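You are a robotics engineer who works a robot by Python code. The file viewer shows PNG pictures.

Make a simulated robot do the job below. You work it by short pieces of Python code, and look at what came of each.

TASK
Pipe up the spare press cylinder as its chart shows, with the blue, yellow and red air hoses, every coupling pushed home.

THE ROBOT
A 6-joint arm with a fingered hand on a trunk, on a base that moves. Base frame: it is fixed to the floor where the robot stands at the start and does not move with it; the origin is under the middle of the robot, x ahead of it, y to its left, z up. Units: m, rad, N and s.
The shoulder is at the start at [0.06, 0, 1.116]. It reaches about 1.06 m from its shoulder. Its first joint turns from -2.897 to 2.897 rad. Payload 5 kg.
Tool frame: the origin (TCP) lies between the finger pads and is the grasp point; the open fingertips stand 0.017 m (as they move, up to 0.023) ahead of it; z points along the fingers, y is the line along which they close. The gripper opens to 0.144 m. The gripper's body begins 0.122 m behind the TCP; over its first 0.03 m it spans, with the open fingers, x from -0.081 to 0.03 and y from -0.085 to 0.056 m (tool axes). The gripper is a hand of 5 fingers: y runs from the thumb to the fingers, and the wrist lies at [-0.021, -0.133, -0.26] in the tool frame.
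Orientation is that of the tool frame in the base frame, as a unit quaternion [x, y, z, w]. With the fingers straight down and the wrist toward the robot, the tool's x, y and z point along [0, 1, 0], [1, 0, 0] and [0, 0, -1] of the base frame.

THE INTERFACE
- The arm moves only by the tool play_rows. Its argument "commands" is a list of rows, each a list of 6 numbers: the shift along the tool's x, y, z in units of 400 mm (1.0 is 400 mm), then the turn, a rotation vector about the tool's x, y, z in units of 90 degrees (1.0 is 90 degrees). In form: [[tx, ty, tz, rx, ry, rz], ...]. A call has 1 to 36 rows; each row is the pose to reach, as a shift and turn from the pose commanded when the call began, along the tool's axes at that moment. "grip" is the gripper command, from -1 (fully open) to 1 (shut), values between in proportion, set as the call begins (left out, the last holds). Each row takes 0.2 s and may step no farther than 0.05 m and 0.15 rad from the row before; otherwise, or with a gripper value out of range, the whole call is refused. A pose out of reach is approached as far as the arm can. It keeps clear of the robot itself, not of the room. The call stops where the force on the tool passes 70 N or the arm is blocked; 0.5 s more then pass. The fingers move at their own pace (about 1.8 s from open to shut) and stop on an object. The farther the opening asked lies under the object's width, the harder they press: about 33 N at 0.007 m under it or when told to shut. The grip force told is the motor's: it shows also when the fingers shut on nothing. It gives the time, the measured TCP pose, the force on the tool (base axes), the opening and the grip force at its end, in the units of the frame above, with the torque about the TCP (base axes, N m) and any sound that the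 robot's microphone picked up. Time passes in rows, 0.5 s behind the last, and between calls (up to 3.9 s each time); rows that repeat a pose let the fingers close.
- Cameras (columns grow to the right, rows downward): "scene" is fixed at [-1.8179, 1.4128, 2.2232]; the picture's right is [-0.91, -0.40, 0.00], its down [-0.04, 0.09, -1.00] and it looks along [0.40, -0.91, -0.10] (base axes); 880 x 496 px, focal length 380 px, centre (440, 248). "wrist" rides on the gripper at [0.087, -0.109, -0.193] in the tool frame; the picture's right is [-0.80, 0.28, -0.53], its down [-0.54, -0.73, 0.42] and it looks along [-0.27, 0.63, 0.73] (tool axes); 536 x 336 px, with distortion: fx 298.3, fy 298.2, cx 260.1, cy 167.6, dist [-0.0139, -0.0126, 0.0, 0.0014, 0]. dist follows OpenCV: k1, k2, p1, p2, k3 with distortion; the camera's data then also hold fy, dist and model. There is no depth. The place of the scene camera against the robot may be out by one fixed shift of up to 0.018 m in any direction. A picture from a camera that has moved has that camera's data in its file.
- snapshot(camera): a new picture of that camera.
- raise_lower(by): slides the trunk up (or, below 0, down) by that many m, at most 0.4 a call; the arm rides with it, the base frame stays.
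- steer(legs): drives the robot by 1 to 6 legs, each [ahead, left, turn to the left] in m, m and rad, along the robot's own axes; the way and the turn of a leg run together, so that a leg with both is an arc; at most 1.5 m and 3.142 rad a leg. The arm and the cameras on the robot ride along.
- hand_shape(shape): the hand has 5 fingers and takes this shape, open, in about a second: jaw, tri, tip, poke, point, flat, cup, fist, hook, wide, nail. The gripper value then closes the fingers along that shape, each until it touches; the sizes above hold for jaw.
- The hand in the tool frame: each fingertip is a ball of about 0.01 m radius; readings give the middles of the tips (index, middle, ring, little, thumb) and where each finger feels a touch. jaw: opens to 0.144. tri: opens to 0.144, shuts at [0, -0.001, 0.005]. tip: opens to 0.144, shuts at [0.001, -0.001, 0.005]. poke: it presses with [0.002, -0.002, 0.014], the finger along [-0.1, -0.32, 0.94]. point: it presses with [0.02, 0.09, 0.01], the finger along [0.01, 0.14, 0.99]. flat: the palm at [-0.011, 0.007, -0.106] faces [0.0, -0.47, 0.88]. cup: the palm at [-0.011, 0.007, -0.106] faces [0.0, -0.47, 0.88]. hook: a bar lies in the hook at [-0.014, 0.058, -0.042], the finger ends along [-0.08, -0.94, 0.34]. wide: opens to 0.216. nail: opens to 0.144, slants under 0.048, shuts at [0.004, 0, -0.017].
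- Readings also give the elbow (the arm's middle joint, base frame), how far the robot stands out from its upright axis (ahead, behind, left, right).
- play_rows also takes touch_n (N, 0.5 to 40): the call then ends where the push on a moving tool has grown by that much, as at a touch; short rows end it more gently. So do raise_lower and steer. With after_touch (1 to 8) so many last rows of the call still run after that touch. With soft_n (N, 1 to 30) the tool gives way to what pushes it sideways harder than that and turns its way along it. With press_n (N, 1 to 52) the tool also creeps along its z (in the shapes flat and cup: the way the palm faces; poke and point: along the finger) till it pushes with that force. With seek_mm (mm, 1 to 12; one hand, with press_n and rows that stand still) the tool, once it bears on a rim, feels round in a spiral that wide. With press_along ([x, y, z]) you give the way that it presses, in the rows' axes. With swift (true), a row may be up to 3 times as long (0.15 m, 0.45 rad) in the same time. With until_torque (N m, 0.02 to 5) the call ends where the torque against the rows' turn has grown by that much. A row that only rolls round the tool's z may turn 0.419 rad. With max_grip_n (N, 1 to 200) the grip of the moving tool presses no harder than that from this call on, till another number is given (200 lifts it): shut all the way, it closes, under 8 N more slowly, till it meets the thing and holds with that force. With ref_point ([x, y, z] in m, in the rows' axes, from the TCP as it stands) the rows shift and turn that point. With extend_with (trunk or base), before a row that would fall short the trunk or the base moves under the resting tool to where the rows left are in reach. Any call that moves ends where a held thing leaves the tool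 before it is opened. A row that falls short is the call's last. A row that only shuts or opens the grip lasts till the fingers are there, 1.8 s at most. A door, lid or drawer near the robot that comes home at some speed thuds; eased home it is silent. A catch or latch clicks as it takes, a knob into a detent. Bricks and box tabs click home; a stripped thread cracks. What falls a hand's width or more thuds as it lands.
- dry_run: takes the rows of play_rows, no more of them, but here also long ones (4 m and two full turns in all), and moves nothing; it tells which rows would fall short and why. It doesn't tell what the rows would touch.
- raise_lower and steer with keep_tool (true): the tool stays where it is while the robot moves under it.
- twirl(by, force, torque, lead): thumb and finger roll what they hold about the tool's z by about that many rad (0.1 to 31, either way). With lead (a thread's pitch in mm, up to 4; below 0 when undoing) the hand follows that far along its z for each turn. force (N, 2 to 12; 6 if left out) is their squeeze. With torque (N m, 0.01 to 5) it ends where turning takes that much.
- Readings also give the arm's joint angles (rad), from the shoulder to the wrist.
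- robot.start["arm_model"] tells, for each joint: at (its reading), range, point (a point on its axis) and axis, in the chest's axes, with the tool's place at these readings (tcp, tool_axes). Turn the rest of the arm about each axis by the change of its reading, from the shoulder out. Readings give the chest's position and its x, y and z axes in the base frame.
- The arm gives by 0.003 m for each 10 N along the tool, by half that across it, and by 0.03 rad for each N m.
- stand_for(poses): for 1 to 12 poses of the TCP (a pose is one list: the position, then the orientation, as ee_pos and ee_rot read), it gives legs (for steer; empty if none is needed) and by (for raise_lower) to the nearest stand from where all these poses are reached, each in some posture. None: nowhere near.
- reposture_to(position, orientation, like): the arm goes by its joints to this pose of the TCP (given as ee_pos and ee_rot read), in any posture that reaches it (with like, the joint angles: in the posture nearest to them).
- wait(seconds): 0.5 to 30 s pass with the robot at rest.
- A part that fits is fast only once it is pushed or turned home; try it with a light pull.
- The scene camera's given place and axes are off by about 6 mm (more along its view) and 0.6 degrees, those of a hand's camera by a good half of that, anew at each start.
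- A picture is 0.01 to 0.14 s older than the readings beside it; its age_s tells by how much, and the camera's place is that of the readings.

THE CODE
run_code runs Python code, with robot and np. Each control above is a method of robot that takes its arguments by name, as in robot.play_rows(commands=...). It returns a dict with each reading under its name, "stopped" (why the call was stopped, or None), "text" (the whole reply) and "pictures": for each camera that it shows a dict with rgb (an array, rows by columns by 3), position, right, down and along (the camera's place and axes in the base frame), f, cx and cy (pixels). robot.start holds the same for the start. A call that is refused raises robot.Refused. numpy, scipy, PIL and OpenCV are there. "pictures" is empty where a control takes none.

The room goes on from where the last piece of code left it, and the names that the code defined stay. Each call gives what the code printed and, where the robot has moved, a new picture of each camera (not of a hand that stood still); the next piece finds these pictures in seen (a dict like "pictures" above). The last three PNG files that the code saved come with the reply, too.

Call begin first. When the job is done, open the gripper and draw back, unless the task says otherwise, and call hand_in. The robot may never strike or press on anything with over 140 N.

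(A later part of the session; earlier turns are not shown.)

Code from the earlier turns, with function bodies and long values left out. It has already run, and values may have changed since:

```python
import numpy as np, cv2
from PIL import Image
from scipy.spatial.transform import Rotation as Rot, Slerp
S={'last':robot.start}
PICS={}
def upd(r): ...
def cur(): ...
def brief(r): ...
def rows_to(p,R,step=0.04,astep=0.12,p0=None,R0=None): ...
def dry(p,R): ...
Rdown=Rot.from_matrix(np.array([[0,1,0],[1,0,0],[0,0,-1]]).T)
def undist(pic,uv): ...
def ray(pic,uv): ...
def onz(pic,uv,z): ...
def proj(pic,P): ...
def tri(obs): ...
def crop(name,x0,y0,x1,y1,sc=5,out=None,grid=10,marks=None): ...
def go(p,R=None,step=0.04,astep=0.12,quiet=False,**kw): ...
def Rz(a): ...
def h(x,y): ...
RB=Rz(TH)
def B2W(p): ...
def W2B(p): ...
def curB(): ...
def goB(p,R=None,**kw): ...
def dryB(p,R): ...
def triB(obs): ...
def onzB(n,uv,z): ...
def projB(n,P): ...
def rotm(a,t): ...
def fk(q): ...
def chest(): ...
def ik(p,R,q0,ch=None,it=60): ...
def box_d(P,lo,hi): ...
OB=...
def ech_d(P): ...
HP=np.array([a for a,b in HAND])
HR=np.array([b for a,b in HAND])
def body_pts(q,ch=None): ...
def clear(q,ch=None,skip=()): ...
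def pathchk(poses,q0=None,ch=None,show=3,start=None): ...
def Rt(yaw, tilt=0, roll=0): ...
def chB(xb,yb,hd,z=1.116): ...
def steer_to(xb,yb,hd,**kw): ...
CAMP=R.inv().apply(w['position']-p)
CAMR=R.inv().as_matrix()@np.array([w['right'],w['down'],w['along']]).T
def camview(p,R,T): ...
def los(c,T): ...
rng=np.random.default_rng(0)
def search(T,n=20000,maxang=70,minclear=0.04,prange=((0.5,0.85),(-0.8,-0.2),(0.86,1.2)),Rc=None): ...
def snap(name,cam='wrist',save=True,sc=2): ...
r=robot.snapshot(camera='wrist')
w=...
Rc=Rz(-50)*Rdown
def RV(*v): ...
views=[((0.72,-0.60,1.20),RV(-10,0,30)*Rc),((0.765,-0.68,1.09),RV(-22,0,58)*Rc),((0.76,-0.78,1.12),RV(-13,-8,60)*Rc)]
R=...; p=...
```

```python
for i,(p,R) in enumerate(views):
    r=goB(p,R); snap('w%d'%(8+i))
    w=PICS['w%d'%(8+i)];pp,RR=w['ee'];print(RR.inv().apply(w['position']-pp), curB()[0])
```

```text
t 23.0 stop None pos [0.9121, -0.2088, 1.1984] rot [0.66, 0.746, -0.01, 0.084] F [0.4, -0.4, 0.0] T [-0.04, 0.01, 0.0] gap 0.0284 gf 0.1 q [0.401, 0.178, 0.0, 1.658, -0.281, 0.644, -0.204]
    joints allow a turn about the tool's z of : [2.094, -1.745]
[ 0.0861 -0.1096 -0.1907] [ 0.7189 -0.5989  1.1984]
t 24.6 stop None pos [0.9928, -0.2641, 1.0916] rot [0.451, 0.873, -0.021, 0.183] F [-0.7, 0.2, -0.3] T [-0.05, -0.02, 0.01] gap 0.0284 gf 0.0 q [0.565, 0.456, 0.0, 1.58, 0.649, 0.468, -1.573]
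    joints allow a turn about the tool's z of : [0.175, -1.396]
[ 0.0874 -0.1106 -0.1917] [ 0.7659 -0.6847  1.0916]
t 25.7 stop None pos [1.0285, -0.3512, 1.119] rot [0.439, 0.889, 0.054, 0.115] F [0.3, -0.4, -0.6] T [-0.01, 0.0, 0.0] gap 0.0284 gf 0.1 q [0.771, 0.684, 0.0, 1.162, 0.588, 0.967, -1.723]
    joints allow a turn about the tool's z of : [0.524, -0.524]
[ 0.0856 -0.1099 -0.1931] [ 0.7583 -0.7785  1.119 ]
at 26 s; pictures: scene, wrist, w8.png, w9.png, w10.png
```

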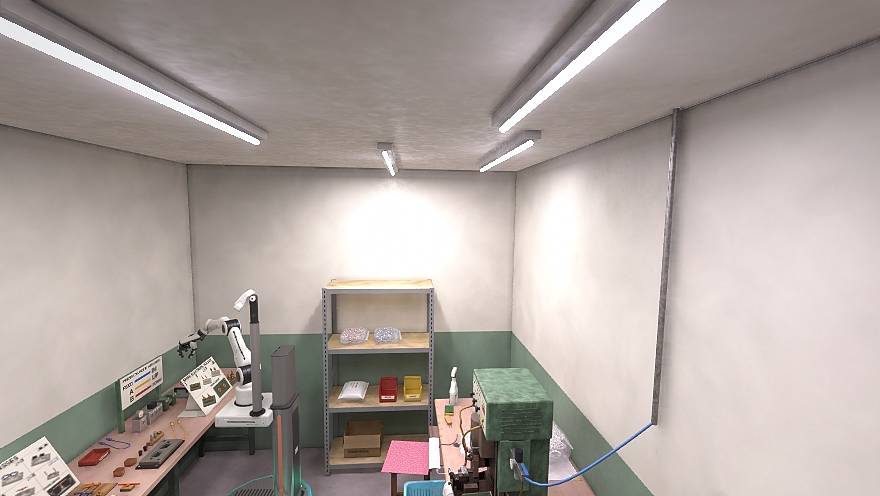

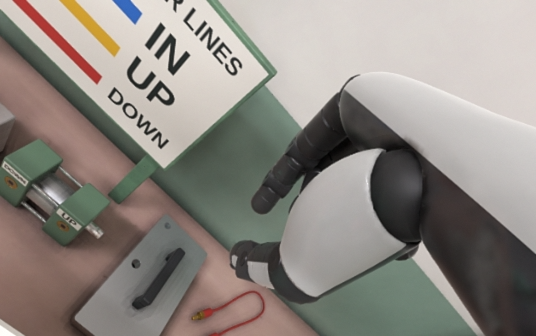

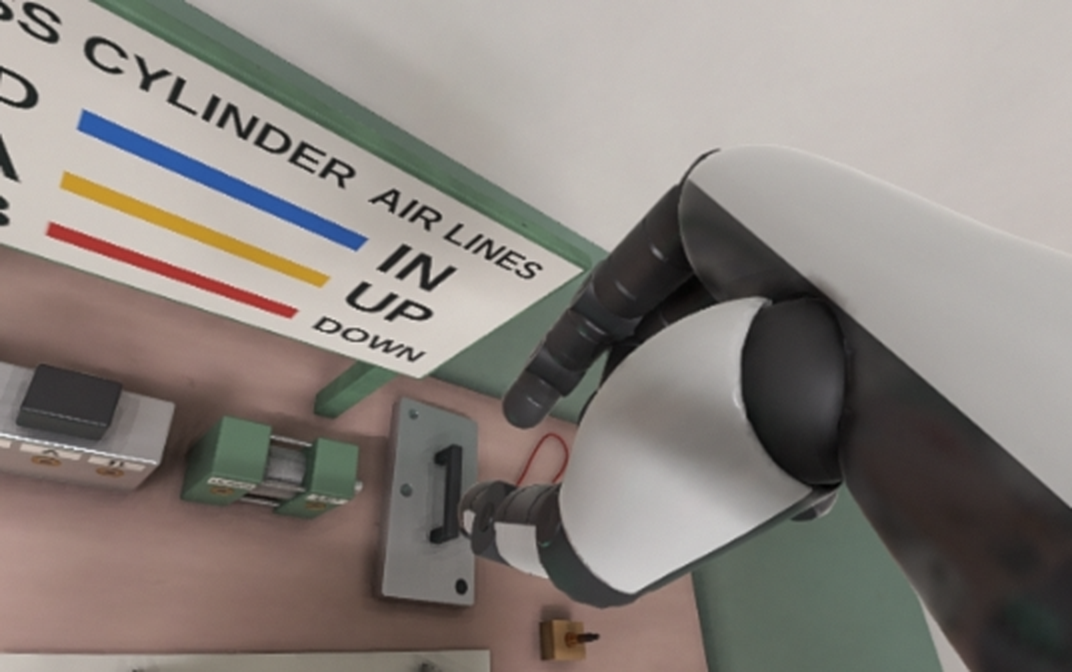

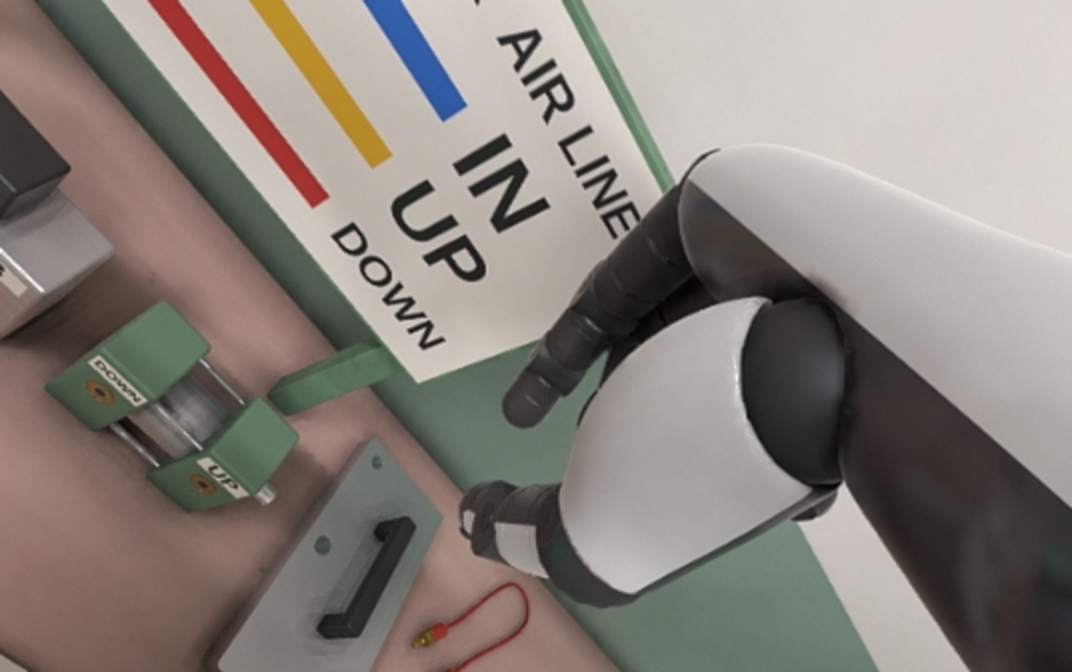

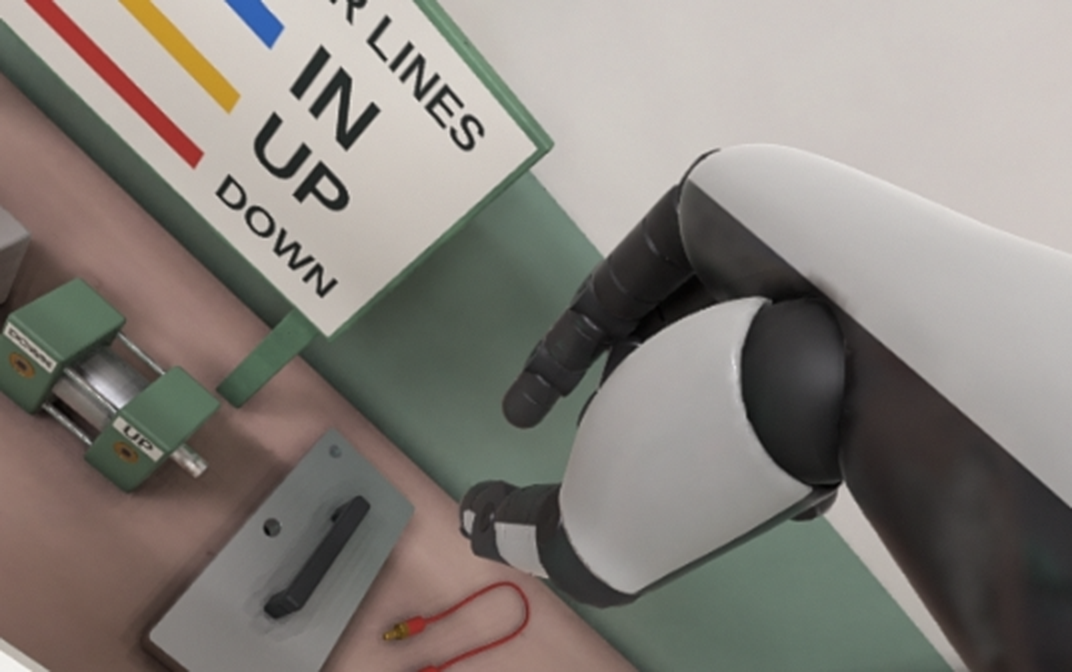

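```python
from scipy.optimize import least_squares
def rect(pic,c,u,v,nu,nv,res):
    a=(np.arange(nu)-(nu-1)/2)*res;b=(np.arange(nv)-(nv-1)/2)*res
    A,Bb=np.meshgrid(a,b);P=np.array(c)+A[...,None]*np.array(u)+Bb[...,None]*np.array(v)
    uv=projB(pic,P.reshape(-1,3)).reshape(nv,nu,2).astype(np.float32)
    pc=PICS[pic] if isinstance(pic,str) else pic
    return cv2.remap(pc['rgb'],uv[...,0],uv[...,1],cv2.INTER_CUBIC),uv
names=['w1','w1b','w2','w3','w4','w5','w6','w7','w8','w9','w10']
ims=[]
for n in names:
    im,_=rect(n,(0.79,-0.52,0.845),(0,-1,0),(0,0,-1),1200,260,0.00036);im=im.copy();cv2.putText(im,n,(5,20),0,0.7,(0,255,255),2);ims.append(im)
Image.fromarray(np.vstack([ims[i] for i in (0,2,3,4,8,9,10)])).save('r.png')
ims=[]
for n in names:
    im,_=rect(n,(0.878,-0.505,1.06),(0,-1,0),(0,0,-1),440,230,0.001);im=im.copy();cv2.putText(im,n,(5,20),0,0.7,(0,255,255),2);ims.append(im)
ims.append(ims[0]*0)
Image.fromarray(np.vstack([np.hstack(ims[i:i+3]) for i in (0,3,6,9)])).save('r2.png')
```

```text
at 26 s; pictures: r.png, r2.png
```

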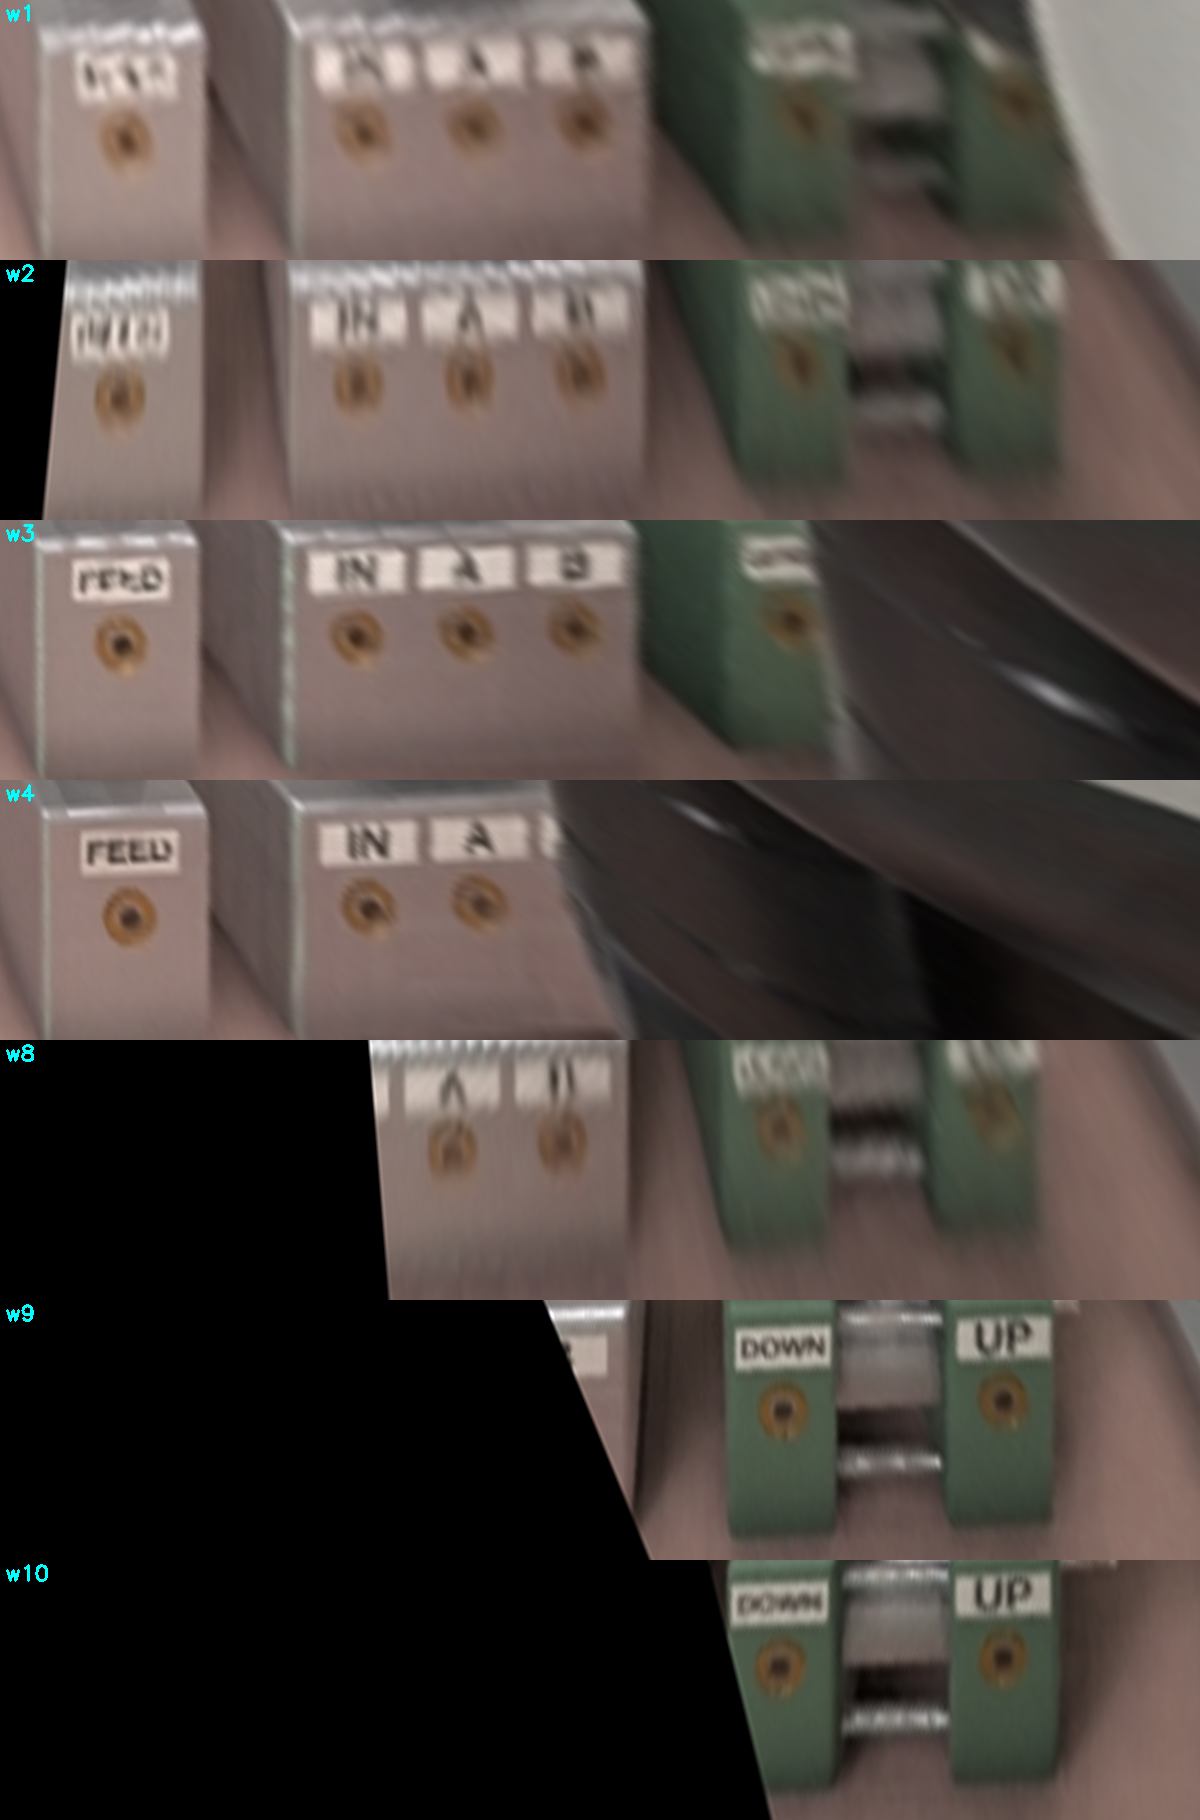

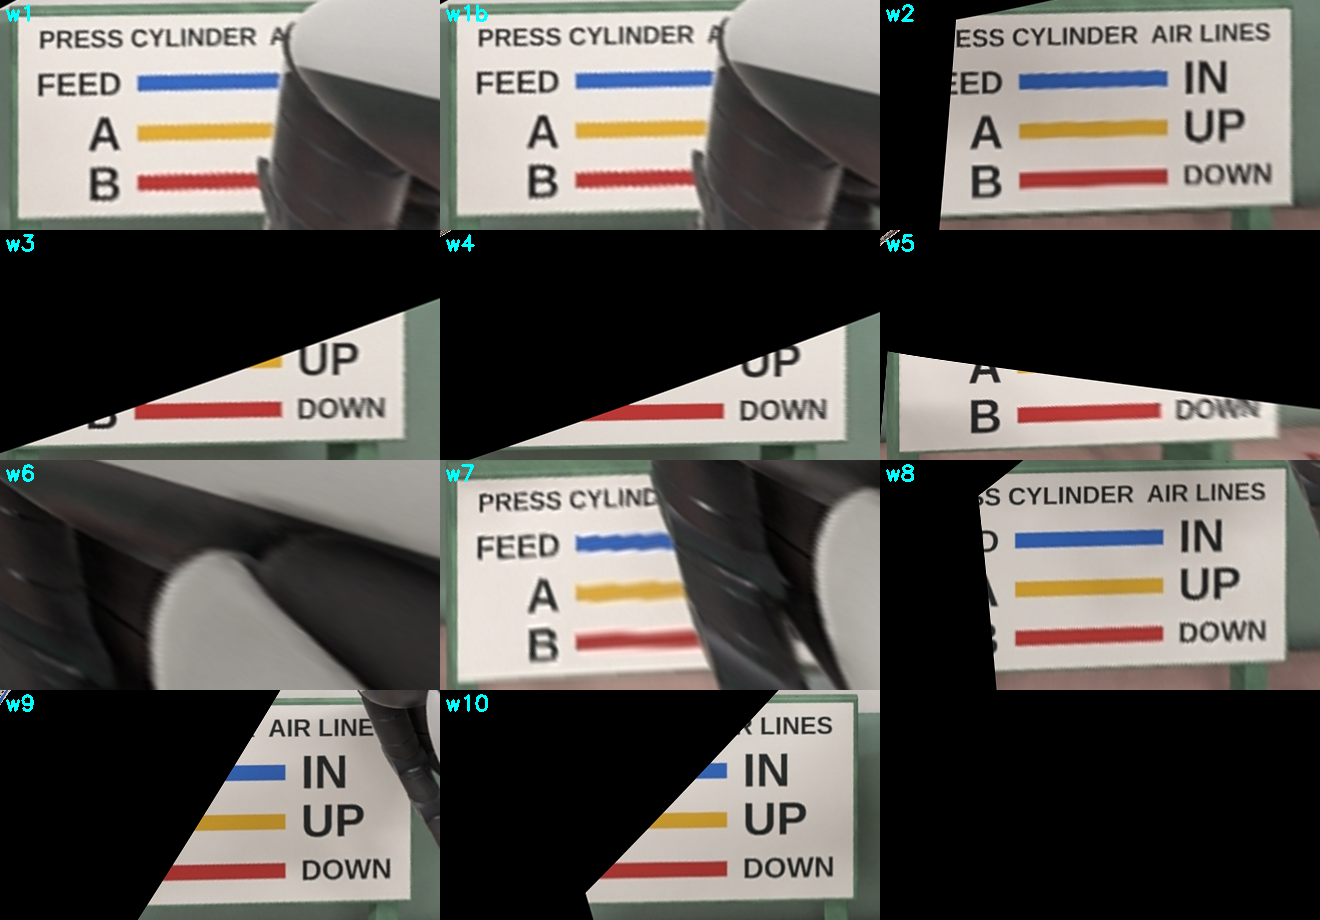

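```python
def gray(im): return cv2.cvtColor(im,cv2.COLOR_RGB2GRAY).astype(np.float32)
HM=np.zeros((336,536),np.uint8);cv2.fillPoly(HM,[np.array([(222,262),(245,195),(262,140),(330,90),(350,66),(400,66),(536,115),(536,336),(465,336),(420,255),(320,308),(228,292)])],1)
HM2=HM.copy();cv2.fillPoly(HM2,[np.array([(195,336),(215,295),(275,245),(330,300),(260,336)])],1)
def valid(n,uv):
    if uv.min()<1 or uv[...,0].max()>534 or uv[...,1].max()>334: return False
    m=HM2 if n in('w1','w1b','w2','w0') else HM
    return not m[uv[...,1].astype(int),uv[...,0].astype(int)].any()
def match(ref,n,c,u,v,nu,nv,res,sr,thr=0.8):
    t,uv=rect(ref,c,u,v,nu,nv,res)
    if not valid(ref,uv): return None
    im,uv2=rect(n,c,u,v,nu+2*sr,nv+2*sr,res)
    cc=cv2.matchTemplate(im.astype(np.float32)-im.mean((0,1)).astype(np.float32),t.astype(np.float32),cv2.TM_CCOEFF_NORMED)
    j,i=np.unravel_index(cc.argmax(),cc.shape)
    if cc[j,i]<thr or min(i,j)==0 or i==cc.shape[1]-1 or j==cc.shape[0]-1: return None
    if not valid(n,uv2[j:j+nv,i:i+nu]): return None
    dx=0.5*(cc[j,i-1]-cc[j,i+1])/(cc[j,i-1]-2*cc[j,i]+cc[j,i+1]);dy=0.5*(cc[j-1,i]-cc[j+1,i])/(cc[j-1,i]-2*cc[j,i]+cc[j+1,i])
    return projB(n,np.array(c)+(i+dx-sr)*res*np.array(u)+(j+dy-sr)*res*np.array(v))[0]
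TR={}
def chartpt(px,py): return (0.878,-0.505-(px-219.5)*0.001,1.06-(py-114.5)*0.001)
for k,(ref,px,py,nu,nv) in enumerate([('w1',65,40,60,24),('w1',80,83,90,32),('w1',120,132,66,40),('w1',120,182,66,40),('w1',170,38,70,24),('w8',230,34,60,24),('w8',300,33,60,24),('w8',360,32,60,24),('w8',305,78,80,40),('w8',315,126,90,40),('w8',285,173,50,30),('w8',355,172,70,28),('w8',140,80,60,30),('w1',25,210,24,24),('w8',398,193,24,24)]):
    c=chartpt(px,py);o={}
    for n in names:
        m=match(ref,n,c,(0,-1,0),(0,0,-1),nu,nv,0.001,16)
        if m is not None:o[n]=m
    TR['c%d'%k]=o
def facept(px,py): return (0.79,-0.52-(px-599.5)*0.00036,0.845-(py-129.5)*0.00036)
for nm,ref,px,py in [('FEED','w4',129.5,137.5),('IN','w4',368,128),('A','w3',465.5,113.5),('B','w3',574,109),('DOWN','w9',783,110),('UP','w9',1002.5,100.5)]:
    for suf,dy,nu,nv in [('',0,76,66),('_l',-63,110,66)]:
        c=facept(px,py+dy);o={}
        for n in names:
            if n in('w5','w7','w6'):continue
            m=match(ref,n,c,(0,-1,0),(0,0,-1),nu,nv,0.00036,32,0.72)
            if m is not None:o[n]=m
        TR[nm+suf]=o
for k,o in TR.items():
    if len(o)>1: print(k,list(o),*[x if i==0 else np.abs(x).max() for i,x in enumerate(triB(list(o.items())))])
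```

```text
c0 ['w1', 'w1b', 'w7'] [ 0.8736 -0.3471  1.1383] 0.7
c1 ['w1', 'w1b', 'w7'] [ 0.8742 -0.3622  1.0955] 0.7
c2 ['w1', 'w1b', 'w2', 'w7'] [ 0.8797 -0.4061  1.0414] 1.2
c3 ['w1', 'w1b', 'w2', 'w5', 'w7'] [ 0.8794 -0.4061  0.9911] 2.0
c4 ['w1', 'w1b', 'w2', 'w8'] [ 0.8778 -0.4546  1.138 ] 2.0
c5 ['w2', 'w8'] [ 0.8635 -0.5117  1.1536] 0.2
c6 ['w2', 'w8', 'w9'] [ 0.881  -0.589   1.1374] 2.3
c8 ['w2', 'w8', 'w9'] [ 0.8817 -0.5948  1.0907] 2.1
c9 ['w2', 'w8', 'w9', 'w10'] [ 0.8812 -0.605   1.0415] 1.9
c10 ['w2', 'w3', 'w4', 'w5', 'w8', 'w9', 'w10'] [ 0.8812 -0.5742  0.993 ] 1.9
c11 ['w2', 'w3', 'w4', 'w8', 'w9', 'w10'] [ 0.8823 -0.6467  0.9928] 1.6
c12 ['w1', 'w1b', 'w2', 'w7', 'w8'] [ 0.8777 -0.4268  1.0933] 2.3
c13 ['w1', 'w1b', 'w5', 'w7'] [ 0.8727 -0.3076  0.9716] 1.1
c14 ['w2', 'w3', 'w4', 'w5', 'w8', 'w9', 'w10'] [ 0.8834 -0.6922  0.969 ] 1.6
FEED ['w1', 'w1b', 'w2', 'w3', 'w4'] [ 0.7872 -0.3469  0.8489] 0.8
FEED_l ['w3', 'w4'] [ 0.7744 -0.3361  0.8901] 0.5
IN ['w1', 'w1b', 'w2', 'w3', 'w4'] [ 0.788  -0.4318  0.8506] 0.7
IN_l ['w1', 'w1b', 'w2', 'w3', 'w4'] [ 0.7881 -0.432   0.8729] 0.8
A ['w1', 'w1b', 'w2', 'w3', 'w8'] [ 0.7873 -0.469   0.8548] 1.6
A_l ['w1', 'w1b', 'w2', 'w3', 'w8'] [ 0.7872 -0.469   0.8772] 1.6
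B ['w2', 'w3', 'w8'] [ 0.7888 -0.5091  0.8549] 1.6
B_l ['w2', 'w3', 'w8'] [ 0.7884 -0.5083  0.8781] 1.5
DOWN ['w8', 'w9'] [ 0.7918 -0.5869  0.8504] 1.2
UP ['w8', 'w9', 'w10'] [ 0.7918 -0.6653  0.8539] 0.8
UP_l ['w2', 'w8', 'w9', 'w10'] [ 0.789  -0.665   0.8835] 1.9
at 26 s; pictures: none, as the robot has not moved
```

```python
def add(k,n,uv): TR.setdefault(k,{})[n]=np.array(uv,float)
for n,uv in [('w1',h(235,195)),('w3',h(131,57)),('w4',h(60,52)),('w6',h(425,327)),('w7',h(116,353))]: add('btip1',n,uv)
for n,uv in [('w1',h(271,213)),('w3',h(192,80)),('w4',h(142,81)),('w6',h(455,338)),('w7',h(163,365))]: add('btip2',n,uv)
for n,uv in [('w1',h(476,461)),('w2',h(238,478)),('w5',h(506,457)),('w7',h(428,611))]: add('stand',n,uv)
for n,uv in [('w2',h(477,341.5)),('w8',h(461,586))]: pass
for n,uv in [('w2',h(437,290.5)),('w8',h(406,490)),('w9',h(323,545)),('w10',h(272,527))]: add('hole1',n,uv)
for n,uv in [('w2',h(416,235)),('w8',h(413,414)),('w9',h(377,462)),('w10',h(335,452))]: add('hole2',n,uv)
for n,uv in [('w2',h(505,341)),('w8',h(461,586)),('w5',h(644,202))]: add('hole3',n,uv)
STAND={n:0 for n in ['w0','w1','w1b','w2','w3','w4','w5']};STAND['w6']=1
for n in ['w7','w8','w9','w10']:STAND[n]=2
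def corr(pic,he,st=np.zeros(3),pv=np.zeros(6)):
    Rm=np.array([pic['right'],pic['down'],pic['along']]).T;U,_,Vt=np.linalg.svd(Rm);Rm=U@Vt
    pos=np.array(pic['position'])+Rm@(he[:3]+pv[:3]);Rm=Rm@Rot.from_rotvec(he[3:6]+pv[3:]).as_matrix()
    Z=Rot.from_rotvec([0,0,st[2]]).as_matrix();c=np.array([0.9,-0.05,0])
    pos=Z@(pos-c)+c+np.r_[st[:2],0];Rm=Z@Rm
    o=dict(pic);o.update(position=pos,right=Rm[:,0],down=Rm[:,1],along=Rm[:,2]);return o
RAW=dict(PICS)
def BA(usest=True,sp=0.0005,sr=0.001,verbose=True):
    keys=[k for k,o in TR.items() if len(o)>1];ns=sorted({n for k in keys for n in TR[k]});nst=max(STAND[n] for n in ns)
    P0=np.array([tri([(RAW[n],uv) for n,uv in TR[k].items()])[0] for k in keys])
    idx={n:[i for i,k in enumerate(keys) if n in TR[k]] for n in ns}
    obs={n:np.array([TR[keys[i]][n] for i in idx[n]]) for n in ns}
    wt={n:np.array([1/0.2 if keys[i][0] in 'cFIABDU' else 1/0.5 for i in idx[n]])[:,None] for n in ns}
    def un(x): return x[:6],np.r_[np.zeros(3),x[6:6+3*nst]].reshape(-1,3),x[6+3*nst:6+3*nst+6*len(ns)].reshape(-1,6),x[6+3*nst+6*len(ns):].reshape(-1,3)
    def f(x):
        he,st,pv,P=un(x);res=[he[:3]/0.003,he[3:]/0.006,(st/(np.array([0.01,0.01,0.01]) if usest else 1e-5)).ravel(),(pv/np.r_[[sp]*3,[sr]*3]).ravel()]
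        for j,n in enumerate(ns): res.append(((proj(corr(RAW[n],he,st[STAND[n]],pv[j]),P[idx[n]])-obs[n])*wt[n]).ravel())
        return np.concatenate(res)
    s=least_squares(f,np.r_[np.zeros(6+3*nst+6*len(ns)),P0.ravel()],x_scale=1e-3,loss='soft_l1',f_scale=2)
    he,st,pv,P=un(s.x);cov=np.linalg.inv(s.jac.T@s.jac)
    print('cost',s.cost,len(s.fun),'he',he,'sd',np.sqrt(np.diag(cov))[:6],'\nst',st.tolist(),'pv rms',np.sqrt((pv**2).mean(0)))
    D={k:W2B(p) for k,p in zip(keys,P)}
    if verbose:
        for k in keys:
            if k[0]!='c' and not k.endswith('_l'): print(k,D[k])
    return he,st,dict(zip(ns,pv)),D
o=BA(False);o=BA(True)
```

```text
cost 28.386659387126084 335 he [ 0.0025  0.0032 -0.0004 -0.0001 -0.0054 -0.0052] sd [0.0017 0.001  0.0017 0.0014 0.0014 0.0016] 
st [[0.0, 0.0, 0.0], [3.5859005400949526e-08, 2.6845571597750522e-08, -8.286217849026253e-09], [1.039750507757837e-07, -4.365530687237759e-08, 1.2199247670450266e-08]] pv rms [0.0003 0.0004 0.0004 0.0009 0.0006 0.0005]
FEED [ 0.7799 -0.3438  0.8526]
IN [ 0.782  -0.4285  0.8526]
A [ 0.7831 -0.4685  0.8523]
B [ 0.7843 -0.5089  0.8521]
DOWN [ 0.7857 -0.5886  0.8537]
UP [ 0.7882 -0.6684  0.8524]
btip1 [ 0.9455 -0.2026  0.81  ]
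btip2 [ 0.9329 -0.242   0.8108]
stand [ 0.6645 -0.486   0.8046]
hole1 [ 0.8313 -0.7787  0.8213]
hole2 [ 0.9195 -0.7801  0.821 ]
hole3 [ 0.7425 -0.8533  0.8218]
cost 27.337294310481976 335 he [ 0.0023  0.0026 -0.0012 -0.0009 -0.0054 -0.0044] sd [0.0017 0.0012 0.0018 0.0016 0.0015 0.002 ] 
st [[0.0, 0.0, 0.0], [0.0017712188046517616, 0.0010443823345336325, 0.00020677534431009156], [0.0009579593298522834, -0.0004169172535347663, 0.0001527669515214075]] pv rms [0.0003 0.0004 0.0004 0.0009 0.0005 0.0006]
FEED [ 0.7806 -0.3435  0.8525]
IN [ 0.7826 -0.4283  0.8525]
A [ 0.7837 -0.4683  0.8523]
B [ 0.7849 -0.5088  0.852 ]
DOWN [ 0.7861 -0.5885  0.8538]
UP [ 0.7886 -0.6684  0.8525]
btip1 [ 0.947  -0.2021  0.8097]
btip2 [ 0.9343 -0.2417  0.8105]
stand [ 0.6649 -0.4857  0.8045]
hole1 [ 0.8315 -0.7788  0.8214]
hole2 [ 0.9198 -0.7802  0.8211]
hole3 [ 0.7426 -0.8534  0.8216]
at 26 s; pictures: none, as the robot has not moved
```

```python
HE=np.array([0.0024,0.0029,-0.0008,-0.0005,-0.0054,-0.0048])
DW={k:B2W(v) for k,v in o[3].items()}
TH=28.3;RB=Rz(TH)
PORT={k:W2B(DW[k]) for k in ['FEED','IN','A','B','DOWN','UP']};print(PORT)
print({k:W2B(DW[k]) for k in DW if k[0]=='c'})
for n in RAW:
    if n[0]=='w': PICS[n]=corr(RAW[n],HE)
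# nominal mount, averaged
ps=[];Rs=[]
for n in ['w1','w1b','w2','w3','w4','w5','w6','w7','w8','w9','w10']:
    w=RAW[n];p,R=w['ee'];ps.append(R.inv().apply(w['position']-p));Rs.append(R.inv()*Rot.from_matrix(np.array([w['right'],w['down'],w['along']]).T))
print(np.mean(ps,0),np.std(ps,0));MR=Rot.concatenate(Rs).mean();print(MR.as_matrix().T,np.std([(MR.inv()*r).as_rotvec() for r in Rs],0))
for n in ['w1','w3','w5','w7','w9']:
    print(n,RAW[n]['position'],RAW[n]['along'])
def topview(n,x0,x1,y0,y1,z=0.81,res=0.0003,out='t.png',marks=(),g=0.01):
    nu=int((y1-y0)/res);nv=int((x1-x0)/res)
    im,_=rect(n,((x0+x1)/2,(y0+y1)/2,z),(0,-1,0),(-1,0,0),nu,nv,res);im=im.copy()
    U=lambda y:int(round((nu-1)/2-(y-(y0+y1)/2)/res));V=lambda x:int(round((nv-1)/2-(x-(x0+x1)/2)/res))
    for k in range(int(np.ceil(y0/g)),int(y1/g)+1):
        cv2.line(im,(U(k*g),0),(U(k*g),8),(0,255,255),1)
        if k%2==0:cv2.putText(im,'%.2f'%(k*g),(U(k*g)-20,20),0,0.4,(0,255,255),1)
        for j in range(int(np.ceil(x0/g)),int(x1/g)+1): cv2.circle(im,(U(k*g),V(j*g)),1,(0,255,255),-1)
    for j in range(int(np.ceil(x0/g)),int(x1/g)+1):
        if j%2==0:cv2.putText(im,'%.2f'%(j*g),(2,V(j*g)+4),0,0.4,(0,255,255),1)
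    for m in marks: cv2.drawMarker(im,(U(m[1]),V(m[0])),(0,255,0),cv2.MARKER_CROSS,11,1)
    if out: Image.fromarray(im).save(out)
    return im
a=topview('w5',0.56,0.68,-0.48,-0.37,res=0.0002,out=None);b=topview('w3',0.56,0.68,-0.48,-0.37,res=0.0002,out=None)
Image.fromarray(np.hstack([a,b])).save('t.png')
a=topview('w4',0.85,0.97,-0.30,-0.19,res=0.0002,out=None);b=topview('w7',0.85,0.97,-0.30,-0.19,res=0.0002,out=None)
Image.fromarray(np.hstack([a,b])).save('t2.png')
print('ech tr',triB([('w0',(352,52)),('w5',h(913,108)),('w7',h(877,533))]))
print('ech tl',[onzB('w2',h(328,438),z) for z in (1.06,1.07,1.08)],'bl',onzB('w2',h(305,668),0.804),onzB('w0',(143,126),0.804))
print('wall',onzB('w7',h(0,330),0.803),onzB('w7',h(260,337),0.803),onzB('w6',h(92,294),0.803), 'dado',triB([('w2',h(756,84)),('w3',h(1010,58))]))
print('front',[onzB('w0',uv,0.803) for uv in [(0,139),(150,158),(300,182)]])
```

```text
{'FEED': array([ 0.772 , -0.3625,  0.8525]), 'IN': array([ 0.7719, -0.4473,  0.8525]), 'A': array([ 0.772 , -0.4873,  0.8523]), 'B': array([ 0.7722, -0.5278,  0.852 ]), 'DOWN': array([ 0.7715, -0.6075,  0.8538]), 'UP': array([ 0.772 , -0.6874,  0.8525])}
{'c0': array([ 0.8654, -0.3696,  1.1349]), 'c1': array([ 0.8654, -0.3846,  1.0917]), 'c2': array([ 0.8659, -0.4253,  1.0413]), 'c3': array([ 0.8658, -0.4252,  0.9913]), 'c4': array([ 0.8658, -0.4761,  1.1347]), 'c5': array([ 0.8659, -0.5398,  1.1354]), 'c6': array([ 0.8654, -0.6116,  1.1354]), 'c8': array([ 0.8662, -0.6176,  1.088 ]), 'c9': array([ 0.8662, -0.6281,  1.0378]), 'c10': array([ 0.8663, -0.597 ,  0.9897]), 'c11': array([ 0.8661, -0.6702,  0.9888]), 'c12': array([ 0.8658, -0.4481,  1.0904]), 'c13': array([ 0.8652, -0.3292,  0.9664]), 'c14': array([ 0.8662, -0.7162,  0.9652])}
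[ 0.0868 -0.1096 -0.1918] [0.0007 0.0009 0.001 ]
[[-0.7964  0.2839 -0.534 ]
 [-0.5424 -0.7258  0.423 ]
 [-0.2675  0.6265  0.732 ]] [0.0015 0.0015 0.0014]
w1 [0.5082 0.0868 1.3921] [ 0.6254 -0.2675 -0.733 ]
w3 [0.5638 0.1054 1.1927] [ 0.5488 -0.3987 -0.7348]
w5 [0.7665 0.1349 1.1806] [ 0.2802 -0.6283 -0.7257]
w7 [0.6956 0.1281 1.43  ] [ 0.5883 -0.3402 -0.7336]
w9 [ 0.8012 -0.2227  1.2265] [ 0.8609  0.0143 -0.5086]
ech tr (array([ 0.6198, -0.9253,  1.0666]), [array([-1.5,  1.2]), array([ 1.2, -0.5]), array([ 0.9, -0.9])])
ech tl [array([ 0.6147, -0.5053,  1.06  ]), array([ 0.6127, -0.5016,  1.07  ]), array([ 0.6107, -0.4978,  1.08  ])] bl [ 0.4627 -0.5083  0.804 ] [ 0.4652 -0.5066  0.804 ]
wall [ 0.9632 -0.1368  0.803 ] [ 0.9625 -0.3574  0.803 ] [0.9625 0.1266 0.803 ] dado (array([ 0.961 , -1.3313,  1.1085]), [array([0.1, 0.2]), array([-0.1, -0.2])])
front [array([ 0.3845, -0.2806,  0.803 ]), array([ 0.3912, -0.5242,  0.803 ]), array([ 0.3863, -0.926 ,  0.803 ])]
at 26 s; pictures: t.png, t2.png
```

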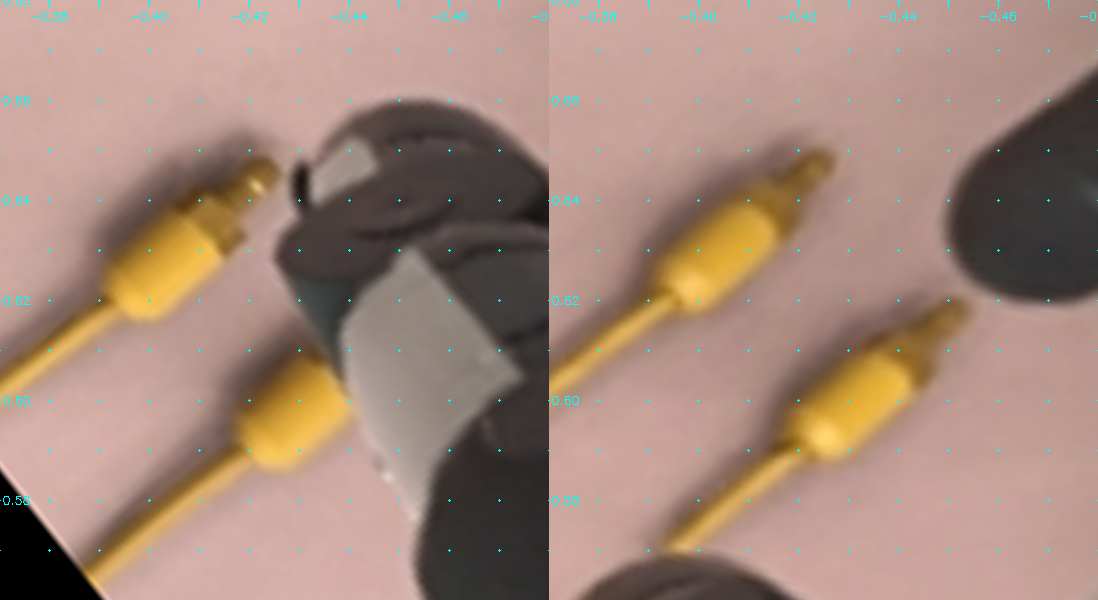

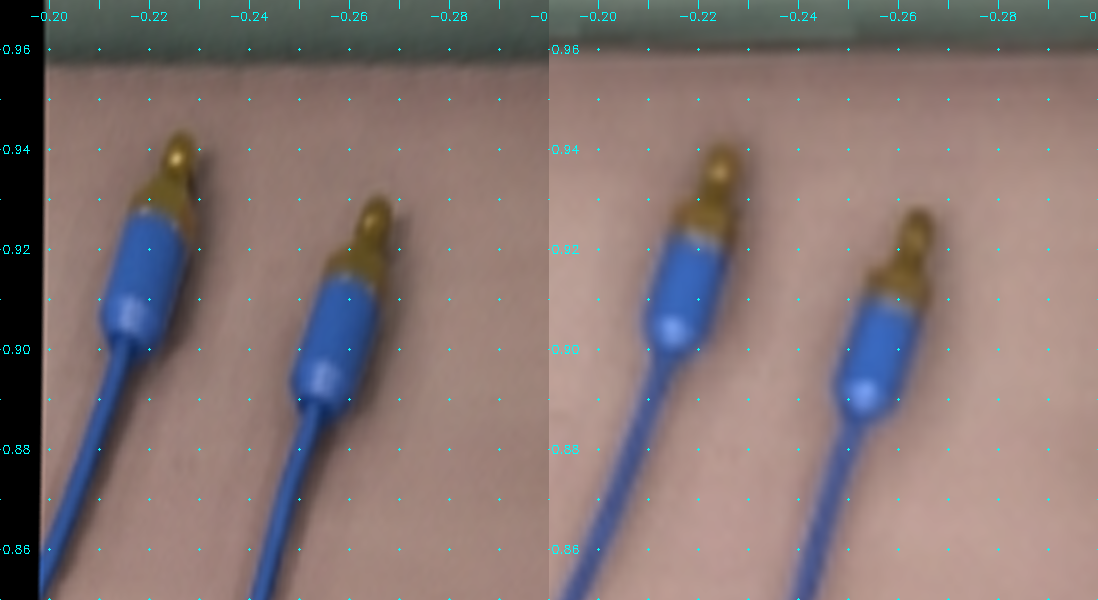

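```python
OB={'bench':([0.385,-1.35,0.74],[1.05,1.5,0.803]),'wall':([0.961,-2,0],[1.2,2,3]),'rwall':([-2,-1.5,0],[2,-1.33,3]),
 'pchart':([0.865,-0.732,0.953],[0.90,-0.315,1.168]),'postL':([0.868,-0.352,0.8],[0.90,-0.318,1.168]),'postR':([0.868,-0.705,0.8],[0.90,-0.67,1.168]),
 'feed':([0.772,-0.393,0.8],[0.835,-0.332,0.892]),'gauge':([0.778,-0.388,0.88],[0.81,-0.337,0.945]),'valve':([0.772,-0.552,0.8],[0.83,-0.423,0.892]),'sol':([0.777,-0.53,0.88],[0.82,-0.475,0.92]),
 'cyl':([0.772,-0.73,0.8],[0.83,-0.586,0.892]),'wood':([0.575,-0.35,0.8],[0.635,-0.19,0.85]),'jig':([0.39,-0.27,0.8],[0.53,0.1,0.84]),'tray':([0.80,-0.14,0.8],[0.92,0.0,0.835]),
 'plate':([0.70,-0.89,0.8],[0.94,-0.775,0.823]),'handle':([0.76,-0.85,0.8],[0.87,-0.82,0.86])}
def ech_d(P):
    a=np.array([0.463,0.803]);b=np.array([0.620,1.072]);u=(b-a)/np.linalg.norm(b-a);nn=np.array([u[1],-u[0]])
    Q=np.c_[(P[:,[0,2]]-a)@u,P[:,1],(P[:,[0,2]]-a)@nn]
    return np.minimum(box_d(Q,[0,-0.93,-0.002],[np.linalg.norm(b-a),-0.502,0.006]),box_d(P,[0.56,-0.87,0.8],[0.625,-0.56,0.98]))
HR[16]=0.022;HR[17]=0.02;HR[18]=0.015;HP[17]=(0.091,-0.118,-0.204);HP[18]=(0.04,-0.115,-0.21)
MP=np.array([0.0868,-0.1094,-0.1921])
def snap(name,cam='wrist',save=True,sc=2):
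    r=robot.snapshot(camera=cam); p=dict(r['pictures'][cam]); p['ee']=cur(); p['q']=S['last']['joint angles']; p['tips']=S['last']['fingertips']; RAW[name]=p
    if cam=='wrist':
        Rc_=Rot.from_matrix(np.array([p['right'],p['down'],p['along']]).T);R=Rc_*MR.inv();p['tool']=(W2B(p['position']-R.apply(MP)),RB.inv()*R);p=corr(p,HE)
    PICS[name]=p
    if save: Image.fromarray(p['rgb']).resize((p['rgb'].shape[1]*sc,p['rgb'].shape[0]*sc),Image.LANCZOS).save(name+'.png')
    return p
p=snap('tmp',save=False);print(p['tool'][0],curB()[0],(p['tool'][1].inv()*curB()[1]).as_rotvec())
P,Rm,_,_=fk(S['last']['joint angles']);c,C=chest();print(W2B(C@P+c))
for tilt in (20,25,30,35):
    q,e=ik(B2W((0.909,-0.2175,0.818)),RB*Rt(-15,tilt),[-0.5,0.8,0,1.3,-1,1,1.8]);print(tilt,q.round(2),e,clear(q)[:5])
path=[((0.72,-0.60,1.22),RV(-10,0,30)*Rc),((0.70,-0.35,1.22),Rt(20,10)),((0.72,-0.25,1.05),Rt(-15,30)),((0.82,-0.20,0.95),Rt(-15,30)),((0.909,-0.2175,0.86),Rt(-15,30))]
pathchk(path)
topview('w7',0.55,0.97,-0.60,-0.12,res=0.0006,g=0.02);
```

```text
[ 0.7387 -0.7976  1.12  ] [ 0.7391 -0.7968  1.119 ] [ 0.0015 -0.0021 -0.0008]
[ 0.7407 -0.7965  1.1191]
20 [-0.39  1.7   0.    0.03 -1.29  1.89  1.77] 0.027428521580201475 [(0.0, 'bench', 'h0'), (0.012, 'wall', 'h17'), (0.024, 'tray', 'h6'), (0.04, 'postL', 'h3'), (0.058, 'feed', 'h3')]
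25 [-0.41  1.67  0.    0.12 -1.31  1.79  1.91] 0.0121334079542454 [(0.0, 'bench', 'h0'), (0.014, 'wall', 'h16'), (0.02, 'tray', 'h6'), (0.044, 'postL', 'h3'), (0.063, 'pchart', 'h4')]
30 [-0.42  1.55  0.    0.38 -1.32  1.63  2.15] 4.8794700403465705e-06 [(0.001, 'bench', 'h0'), (0.016, 'tray', 'h6'), (0.022, 'wall', 'h16'), (0.047, 'postL', 'h3'), (0.068, 'pchart', 'h4')]
35 [-0.44  1.46  0.    0.59 -1.35  1.51  2.37] 4.471167810445714e-06 [(0.001, 'bench', 'h0'), (0.013, 'tray', 'h6'), (0.037, 'wall', 'h1'), (0.048, 'postL', 'h3'), (0.07, 'feed', 'h3')]
[ 0.72 -0.6   1.22] err 0.0000 dq 0.17 q [ 0.36  0.19  0.    1.59 -0.31  0.71 -0.21] [(0.086, 'pchart', 'h3'), (0.09, 'echart', 'h5'), (0.094, 'postR', 'h3')]
[ 0.7  -0.35  1.22] err 0.0000 dq 0.15 q [-0.21  0.14  0.    1.64 -1.06  1.37  1.27] [(0.131, 'pchart', 'h2'), (0.155, 'postR', 'h2'), (0.156, 'echart', 'h1')]
[ 0.72 -0.25  1.05] err 0.0000 dq 0.12 q [-0.49  0.5   0.    1.66 -1.29  1.49  2.44] [(0.128, 'gauge', 'h0'), (0.142, 'pchart', 'h0'), (0.145, 'postL', 'h0')]
[ 0.82 -0.2   0.95] err 0.0000 dq 0.09 q [-0.49  0.94  0.    1.19 -1.29  1.52  2.39] [(0.096, 'pchart', 'h3'), (0.098, 'gauge', 'h3'), (0.1, 'postL', 'h3')]
[ 0.909 -0.218  0.86 ] err 0.0000 dq 0.19 q [-0.42  1.42  0.    0.52 -1.32  1.62  2.16] [(0.022, 'wall', 'h16'), (0.043, 'bench', 'h0'), (0.046, 'tray', 'h5')]
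at 26 s; pictures: t.png
```

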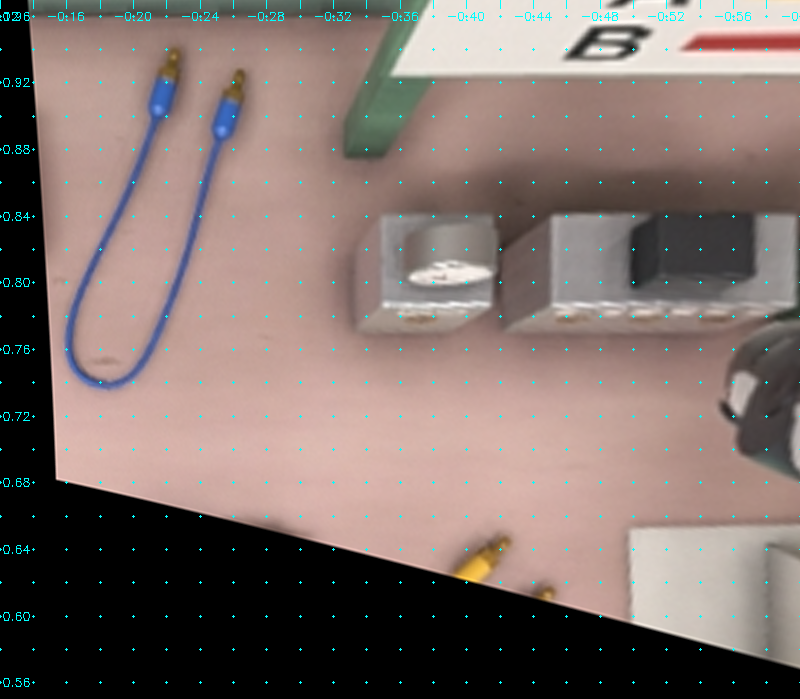

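```python
for p,R in path[:3]: r=goB(p,R)
def hold(n=2,**kw): return upd(robot.play_rows(commands=[[0]*6]*n,**kw))
def grip(g,**kw):
    r=upd(robot.play_rows(commands=[[0]*6],grip=g,**kw)); return r
def tips(r=None):
    r=r or S['last'];t=np.array(r['fingertips']);print('gap',r['finger_gap'],'gf',r['finger_force'],'index',t[0],'thumb',t[4],'mid',(t[0]+t[4])/2,{k:r[k] for k in r if 'touch' in k})
snap('b0')
for g in (0.7,0.82,1.0): tips(grip(g))
snap('tipshut',save=False)
tips(grip(0.82));snap('tip13',save=False)
r=upd(robot.hand_shape(shape='nail'))
for g in (0.6,0.7,1.0,0.82): tips(grip(g))
snap('nail13',save=False);print(S['last']['fingertips'])
crop('tip13',200,130,340,310,4,out='a.png');crop('nail13',200,130,340,310,4,out='b.png')
Image.fromarray(np.hstack([np.array(Image.open('a.png')),np.array(Image.open('b.png'))])).save('c.png')
print([onzB('w6',h(*uv),0.835) for uv in [(362,355),(375,425),(250,360)]])
```

```text
t 27.4 stop None pos [0.9202, -0.1846, 1.2176] rot [0.653, 0.752, -0.007, 0.088] F [0.4, 0.4, -1.1] T [0.01, 0.02, -0.02] gap 0.0284 gf 0.1 q [0.36, 0.192, 0.0, 1.588, -0.318, 0.703, -0.192]
    joints allow a turn about the tool's z of : [1.92, -1.571]
t 29.4 stop None pos [0.7798, 0.023, 1.2244] rot [0.909, 0.408, 0.077, -0.033] F [0.4, 0.9, -0.3] T [0.02, -0.03, 0.0] gap 0.0284 gf 0.0 q [-0.206, 0.136, 0.0, 1.63, -1.059, 1.384, 1.257]
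    joints allow a turn about the tool's z of : [1.222, -1.047]
t 31.2 stop None pos [0.7503, 0.1215, 1.0504] rot [0.959, 0.114, 0.255, -0.034] F [-0.9, 0.3, 0.5] T [0.05, -0.03, 0.02] gap 0.0284 gf 0.1 q [-0.489, 0.497, 0.0, 1.672, -1.278, 1.475, 2.435]
    joints allow a turn about the tool's z of : [1.396, -1.92]
gap 0.0215 gf 0.1 index [0.     0.0209 0.0055] thumb [ 0.0004 -0.0221  0.0039] mid [ 0.0002 -0.0006  0.0047] {}
gap 0.0118 gf 0.0 index [0.0023 0.0162 0.0063] thumb [ 0.0004 -0.0159  0.0043] mid [0.0014 0.0001 0.0053] {}
gap 0.0001 gf 32.8 index [0.0029 0.0069 0.0045] thumb [-0.0003 -0.008   0.0032] mid [ 0.0013 -0.0006  0.0039] {}
gap 0.0123 gf 0.1 index [0.0008 0.0158 0.0063] thumb [ 0.     -0.0181  0.0045] mid [ 0.0004 -0.0011  0.0054] {}
gap 0.0279 gf 0.1 index [ 0.0032  0.0231 -0.0167] thumb [ 0.0034 -0.025  -0.0179] mid [ 0.0033 -0.001  -0.0173] {}
gap 0.0198 gf 0.1 index [ 0.004   0.0205 -0.0155] thumb [ 0.0033 -0.0219 -0.0182] mid [ 0.0037 -0.0007 -0.0169] {}
gap 0.0001 gf 33.4 index [ 0.0059  0.0066 -0.0162] thumb [ 0.0039 -0.0091 -0.0189] mid [ 0.0049 -0.0013 -0.0175] {}
gap 0.012 gf 0.0 index [ 0.0035  0.0167 -0.0163] thumb [ 0.0029 -0.0183 -0.0179] mid [ 0.0032 -0.0008 -0.0171] {}
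[[0.0035, 0.0167, -0.0163], [-0.0118, -0.0046, -0.0668], [-0.0345, -0.0104, -0.0796], [-0.0527, -0.0114, -0.0877], [0.0029, -0.0183, -0.0179]]
[array([ 0.8885, -0.1266,  0.835 ]), array([ 0.8064, -0.1309,  0.835 ]), array([ 0.881 , -0.0087,  0.835 ])]
at 43 s; pictures: scene, wrist, a.png, b.png, c.png
```

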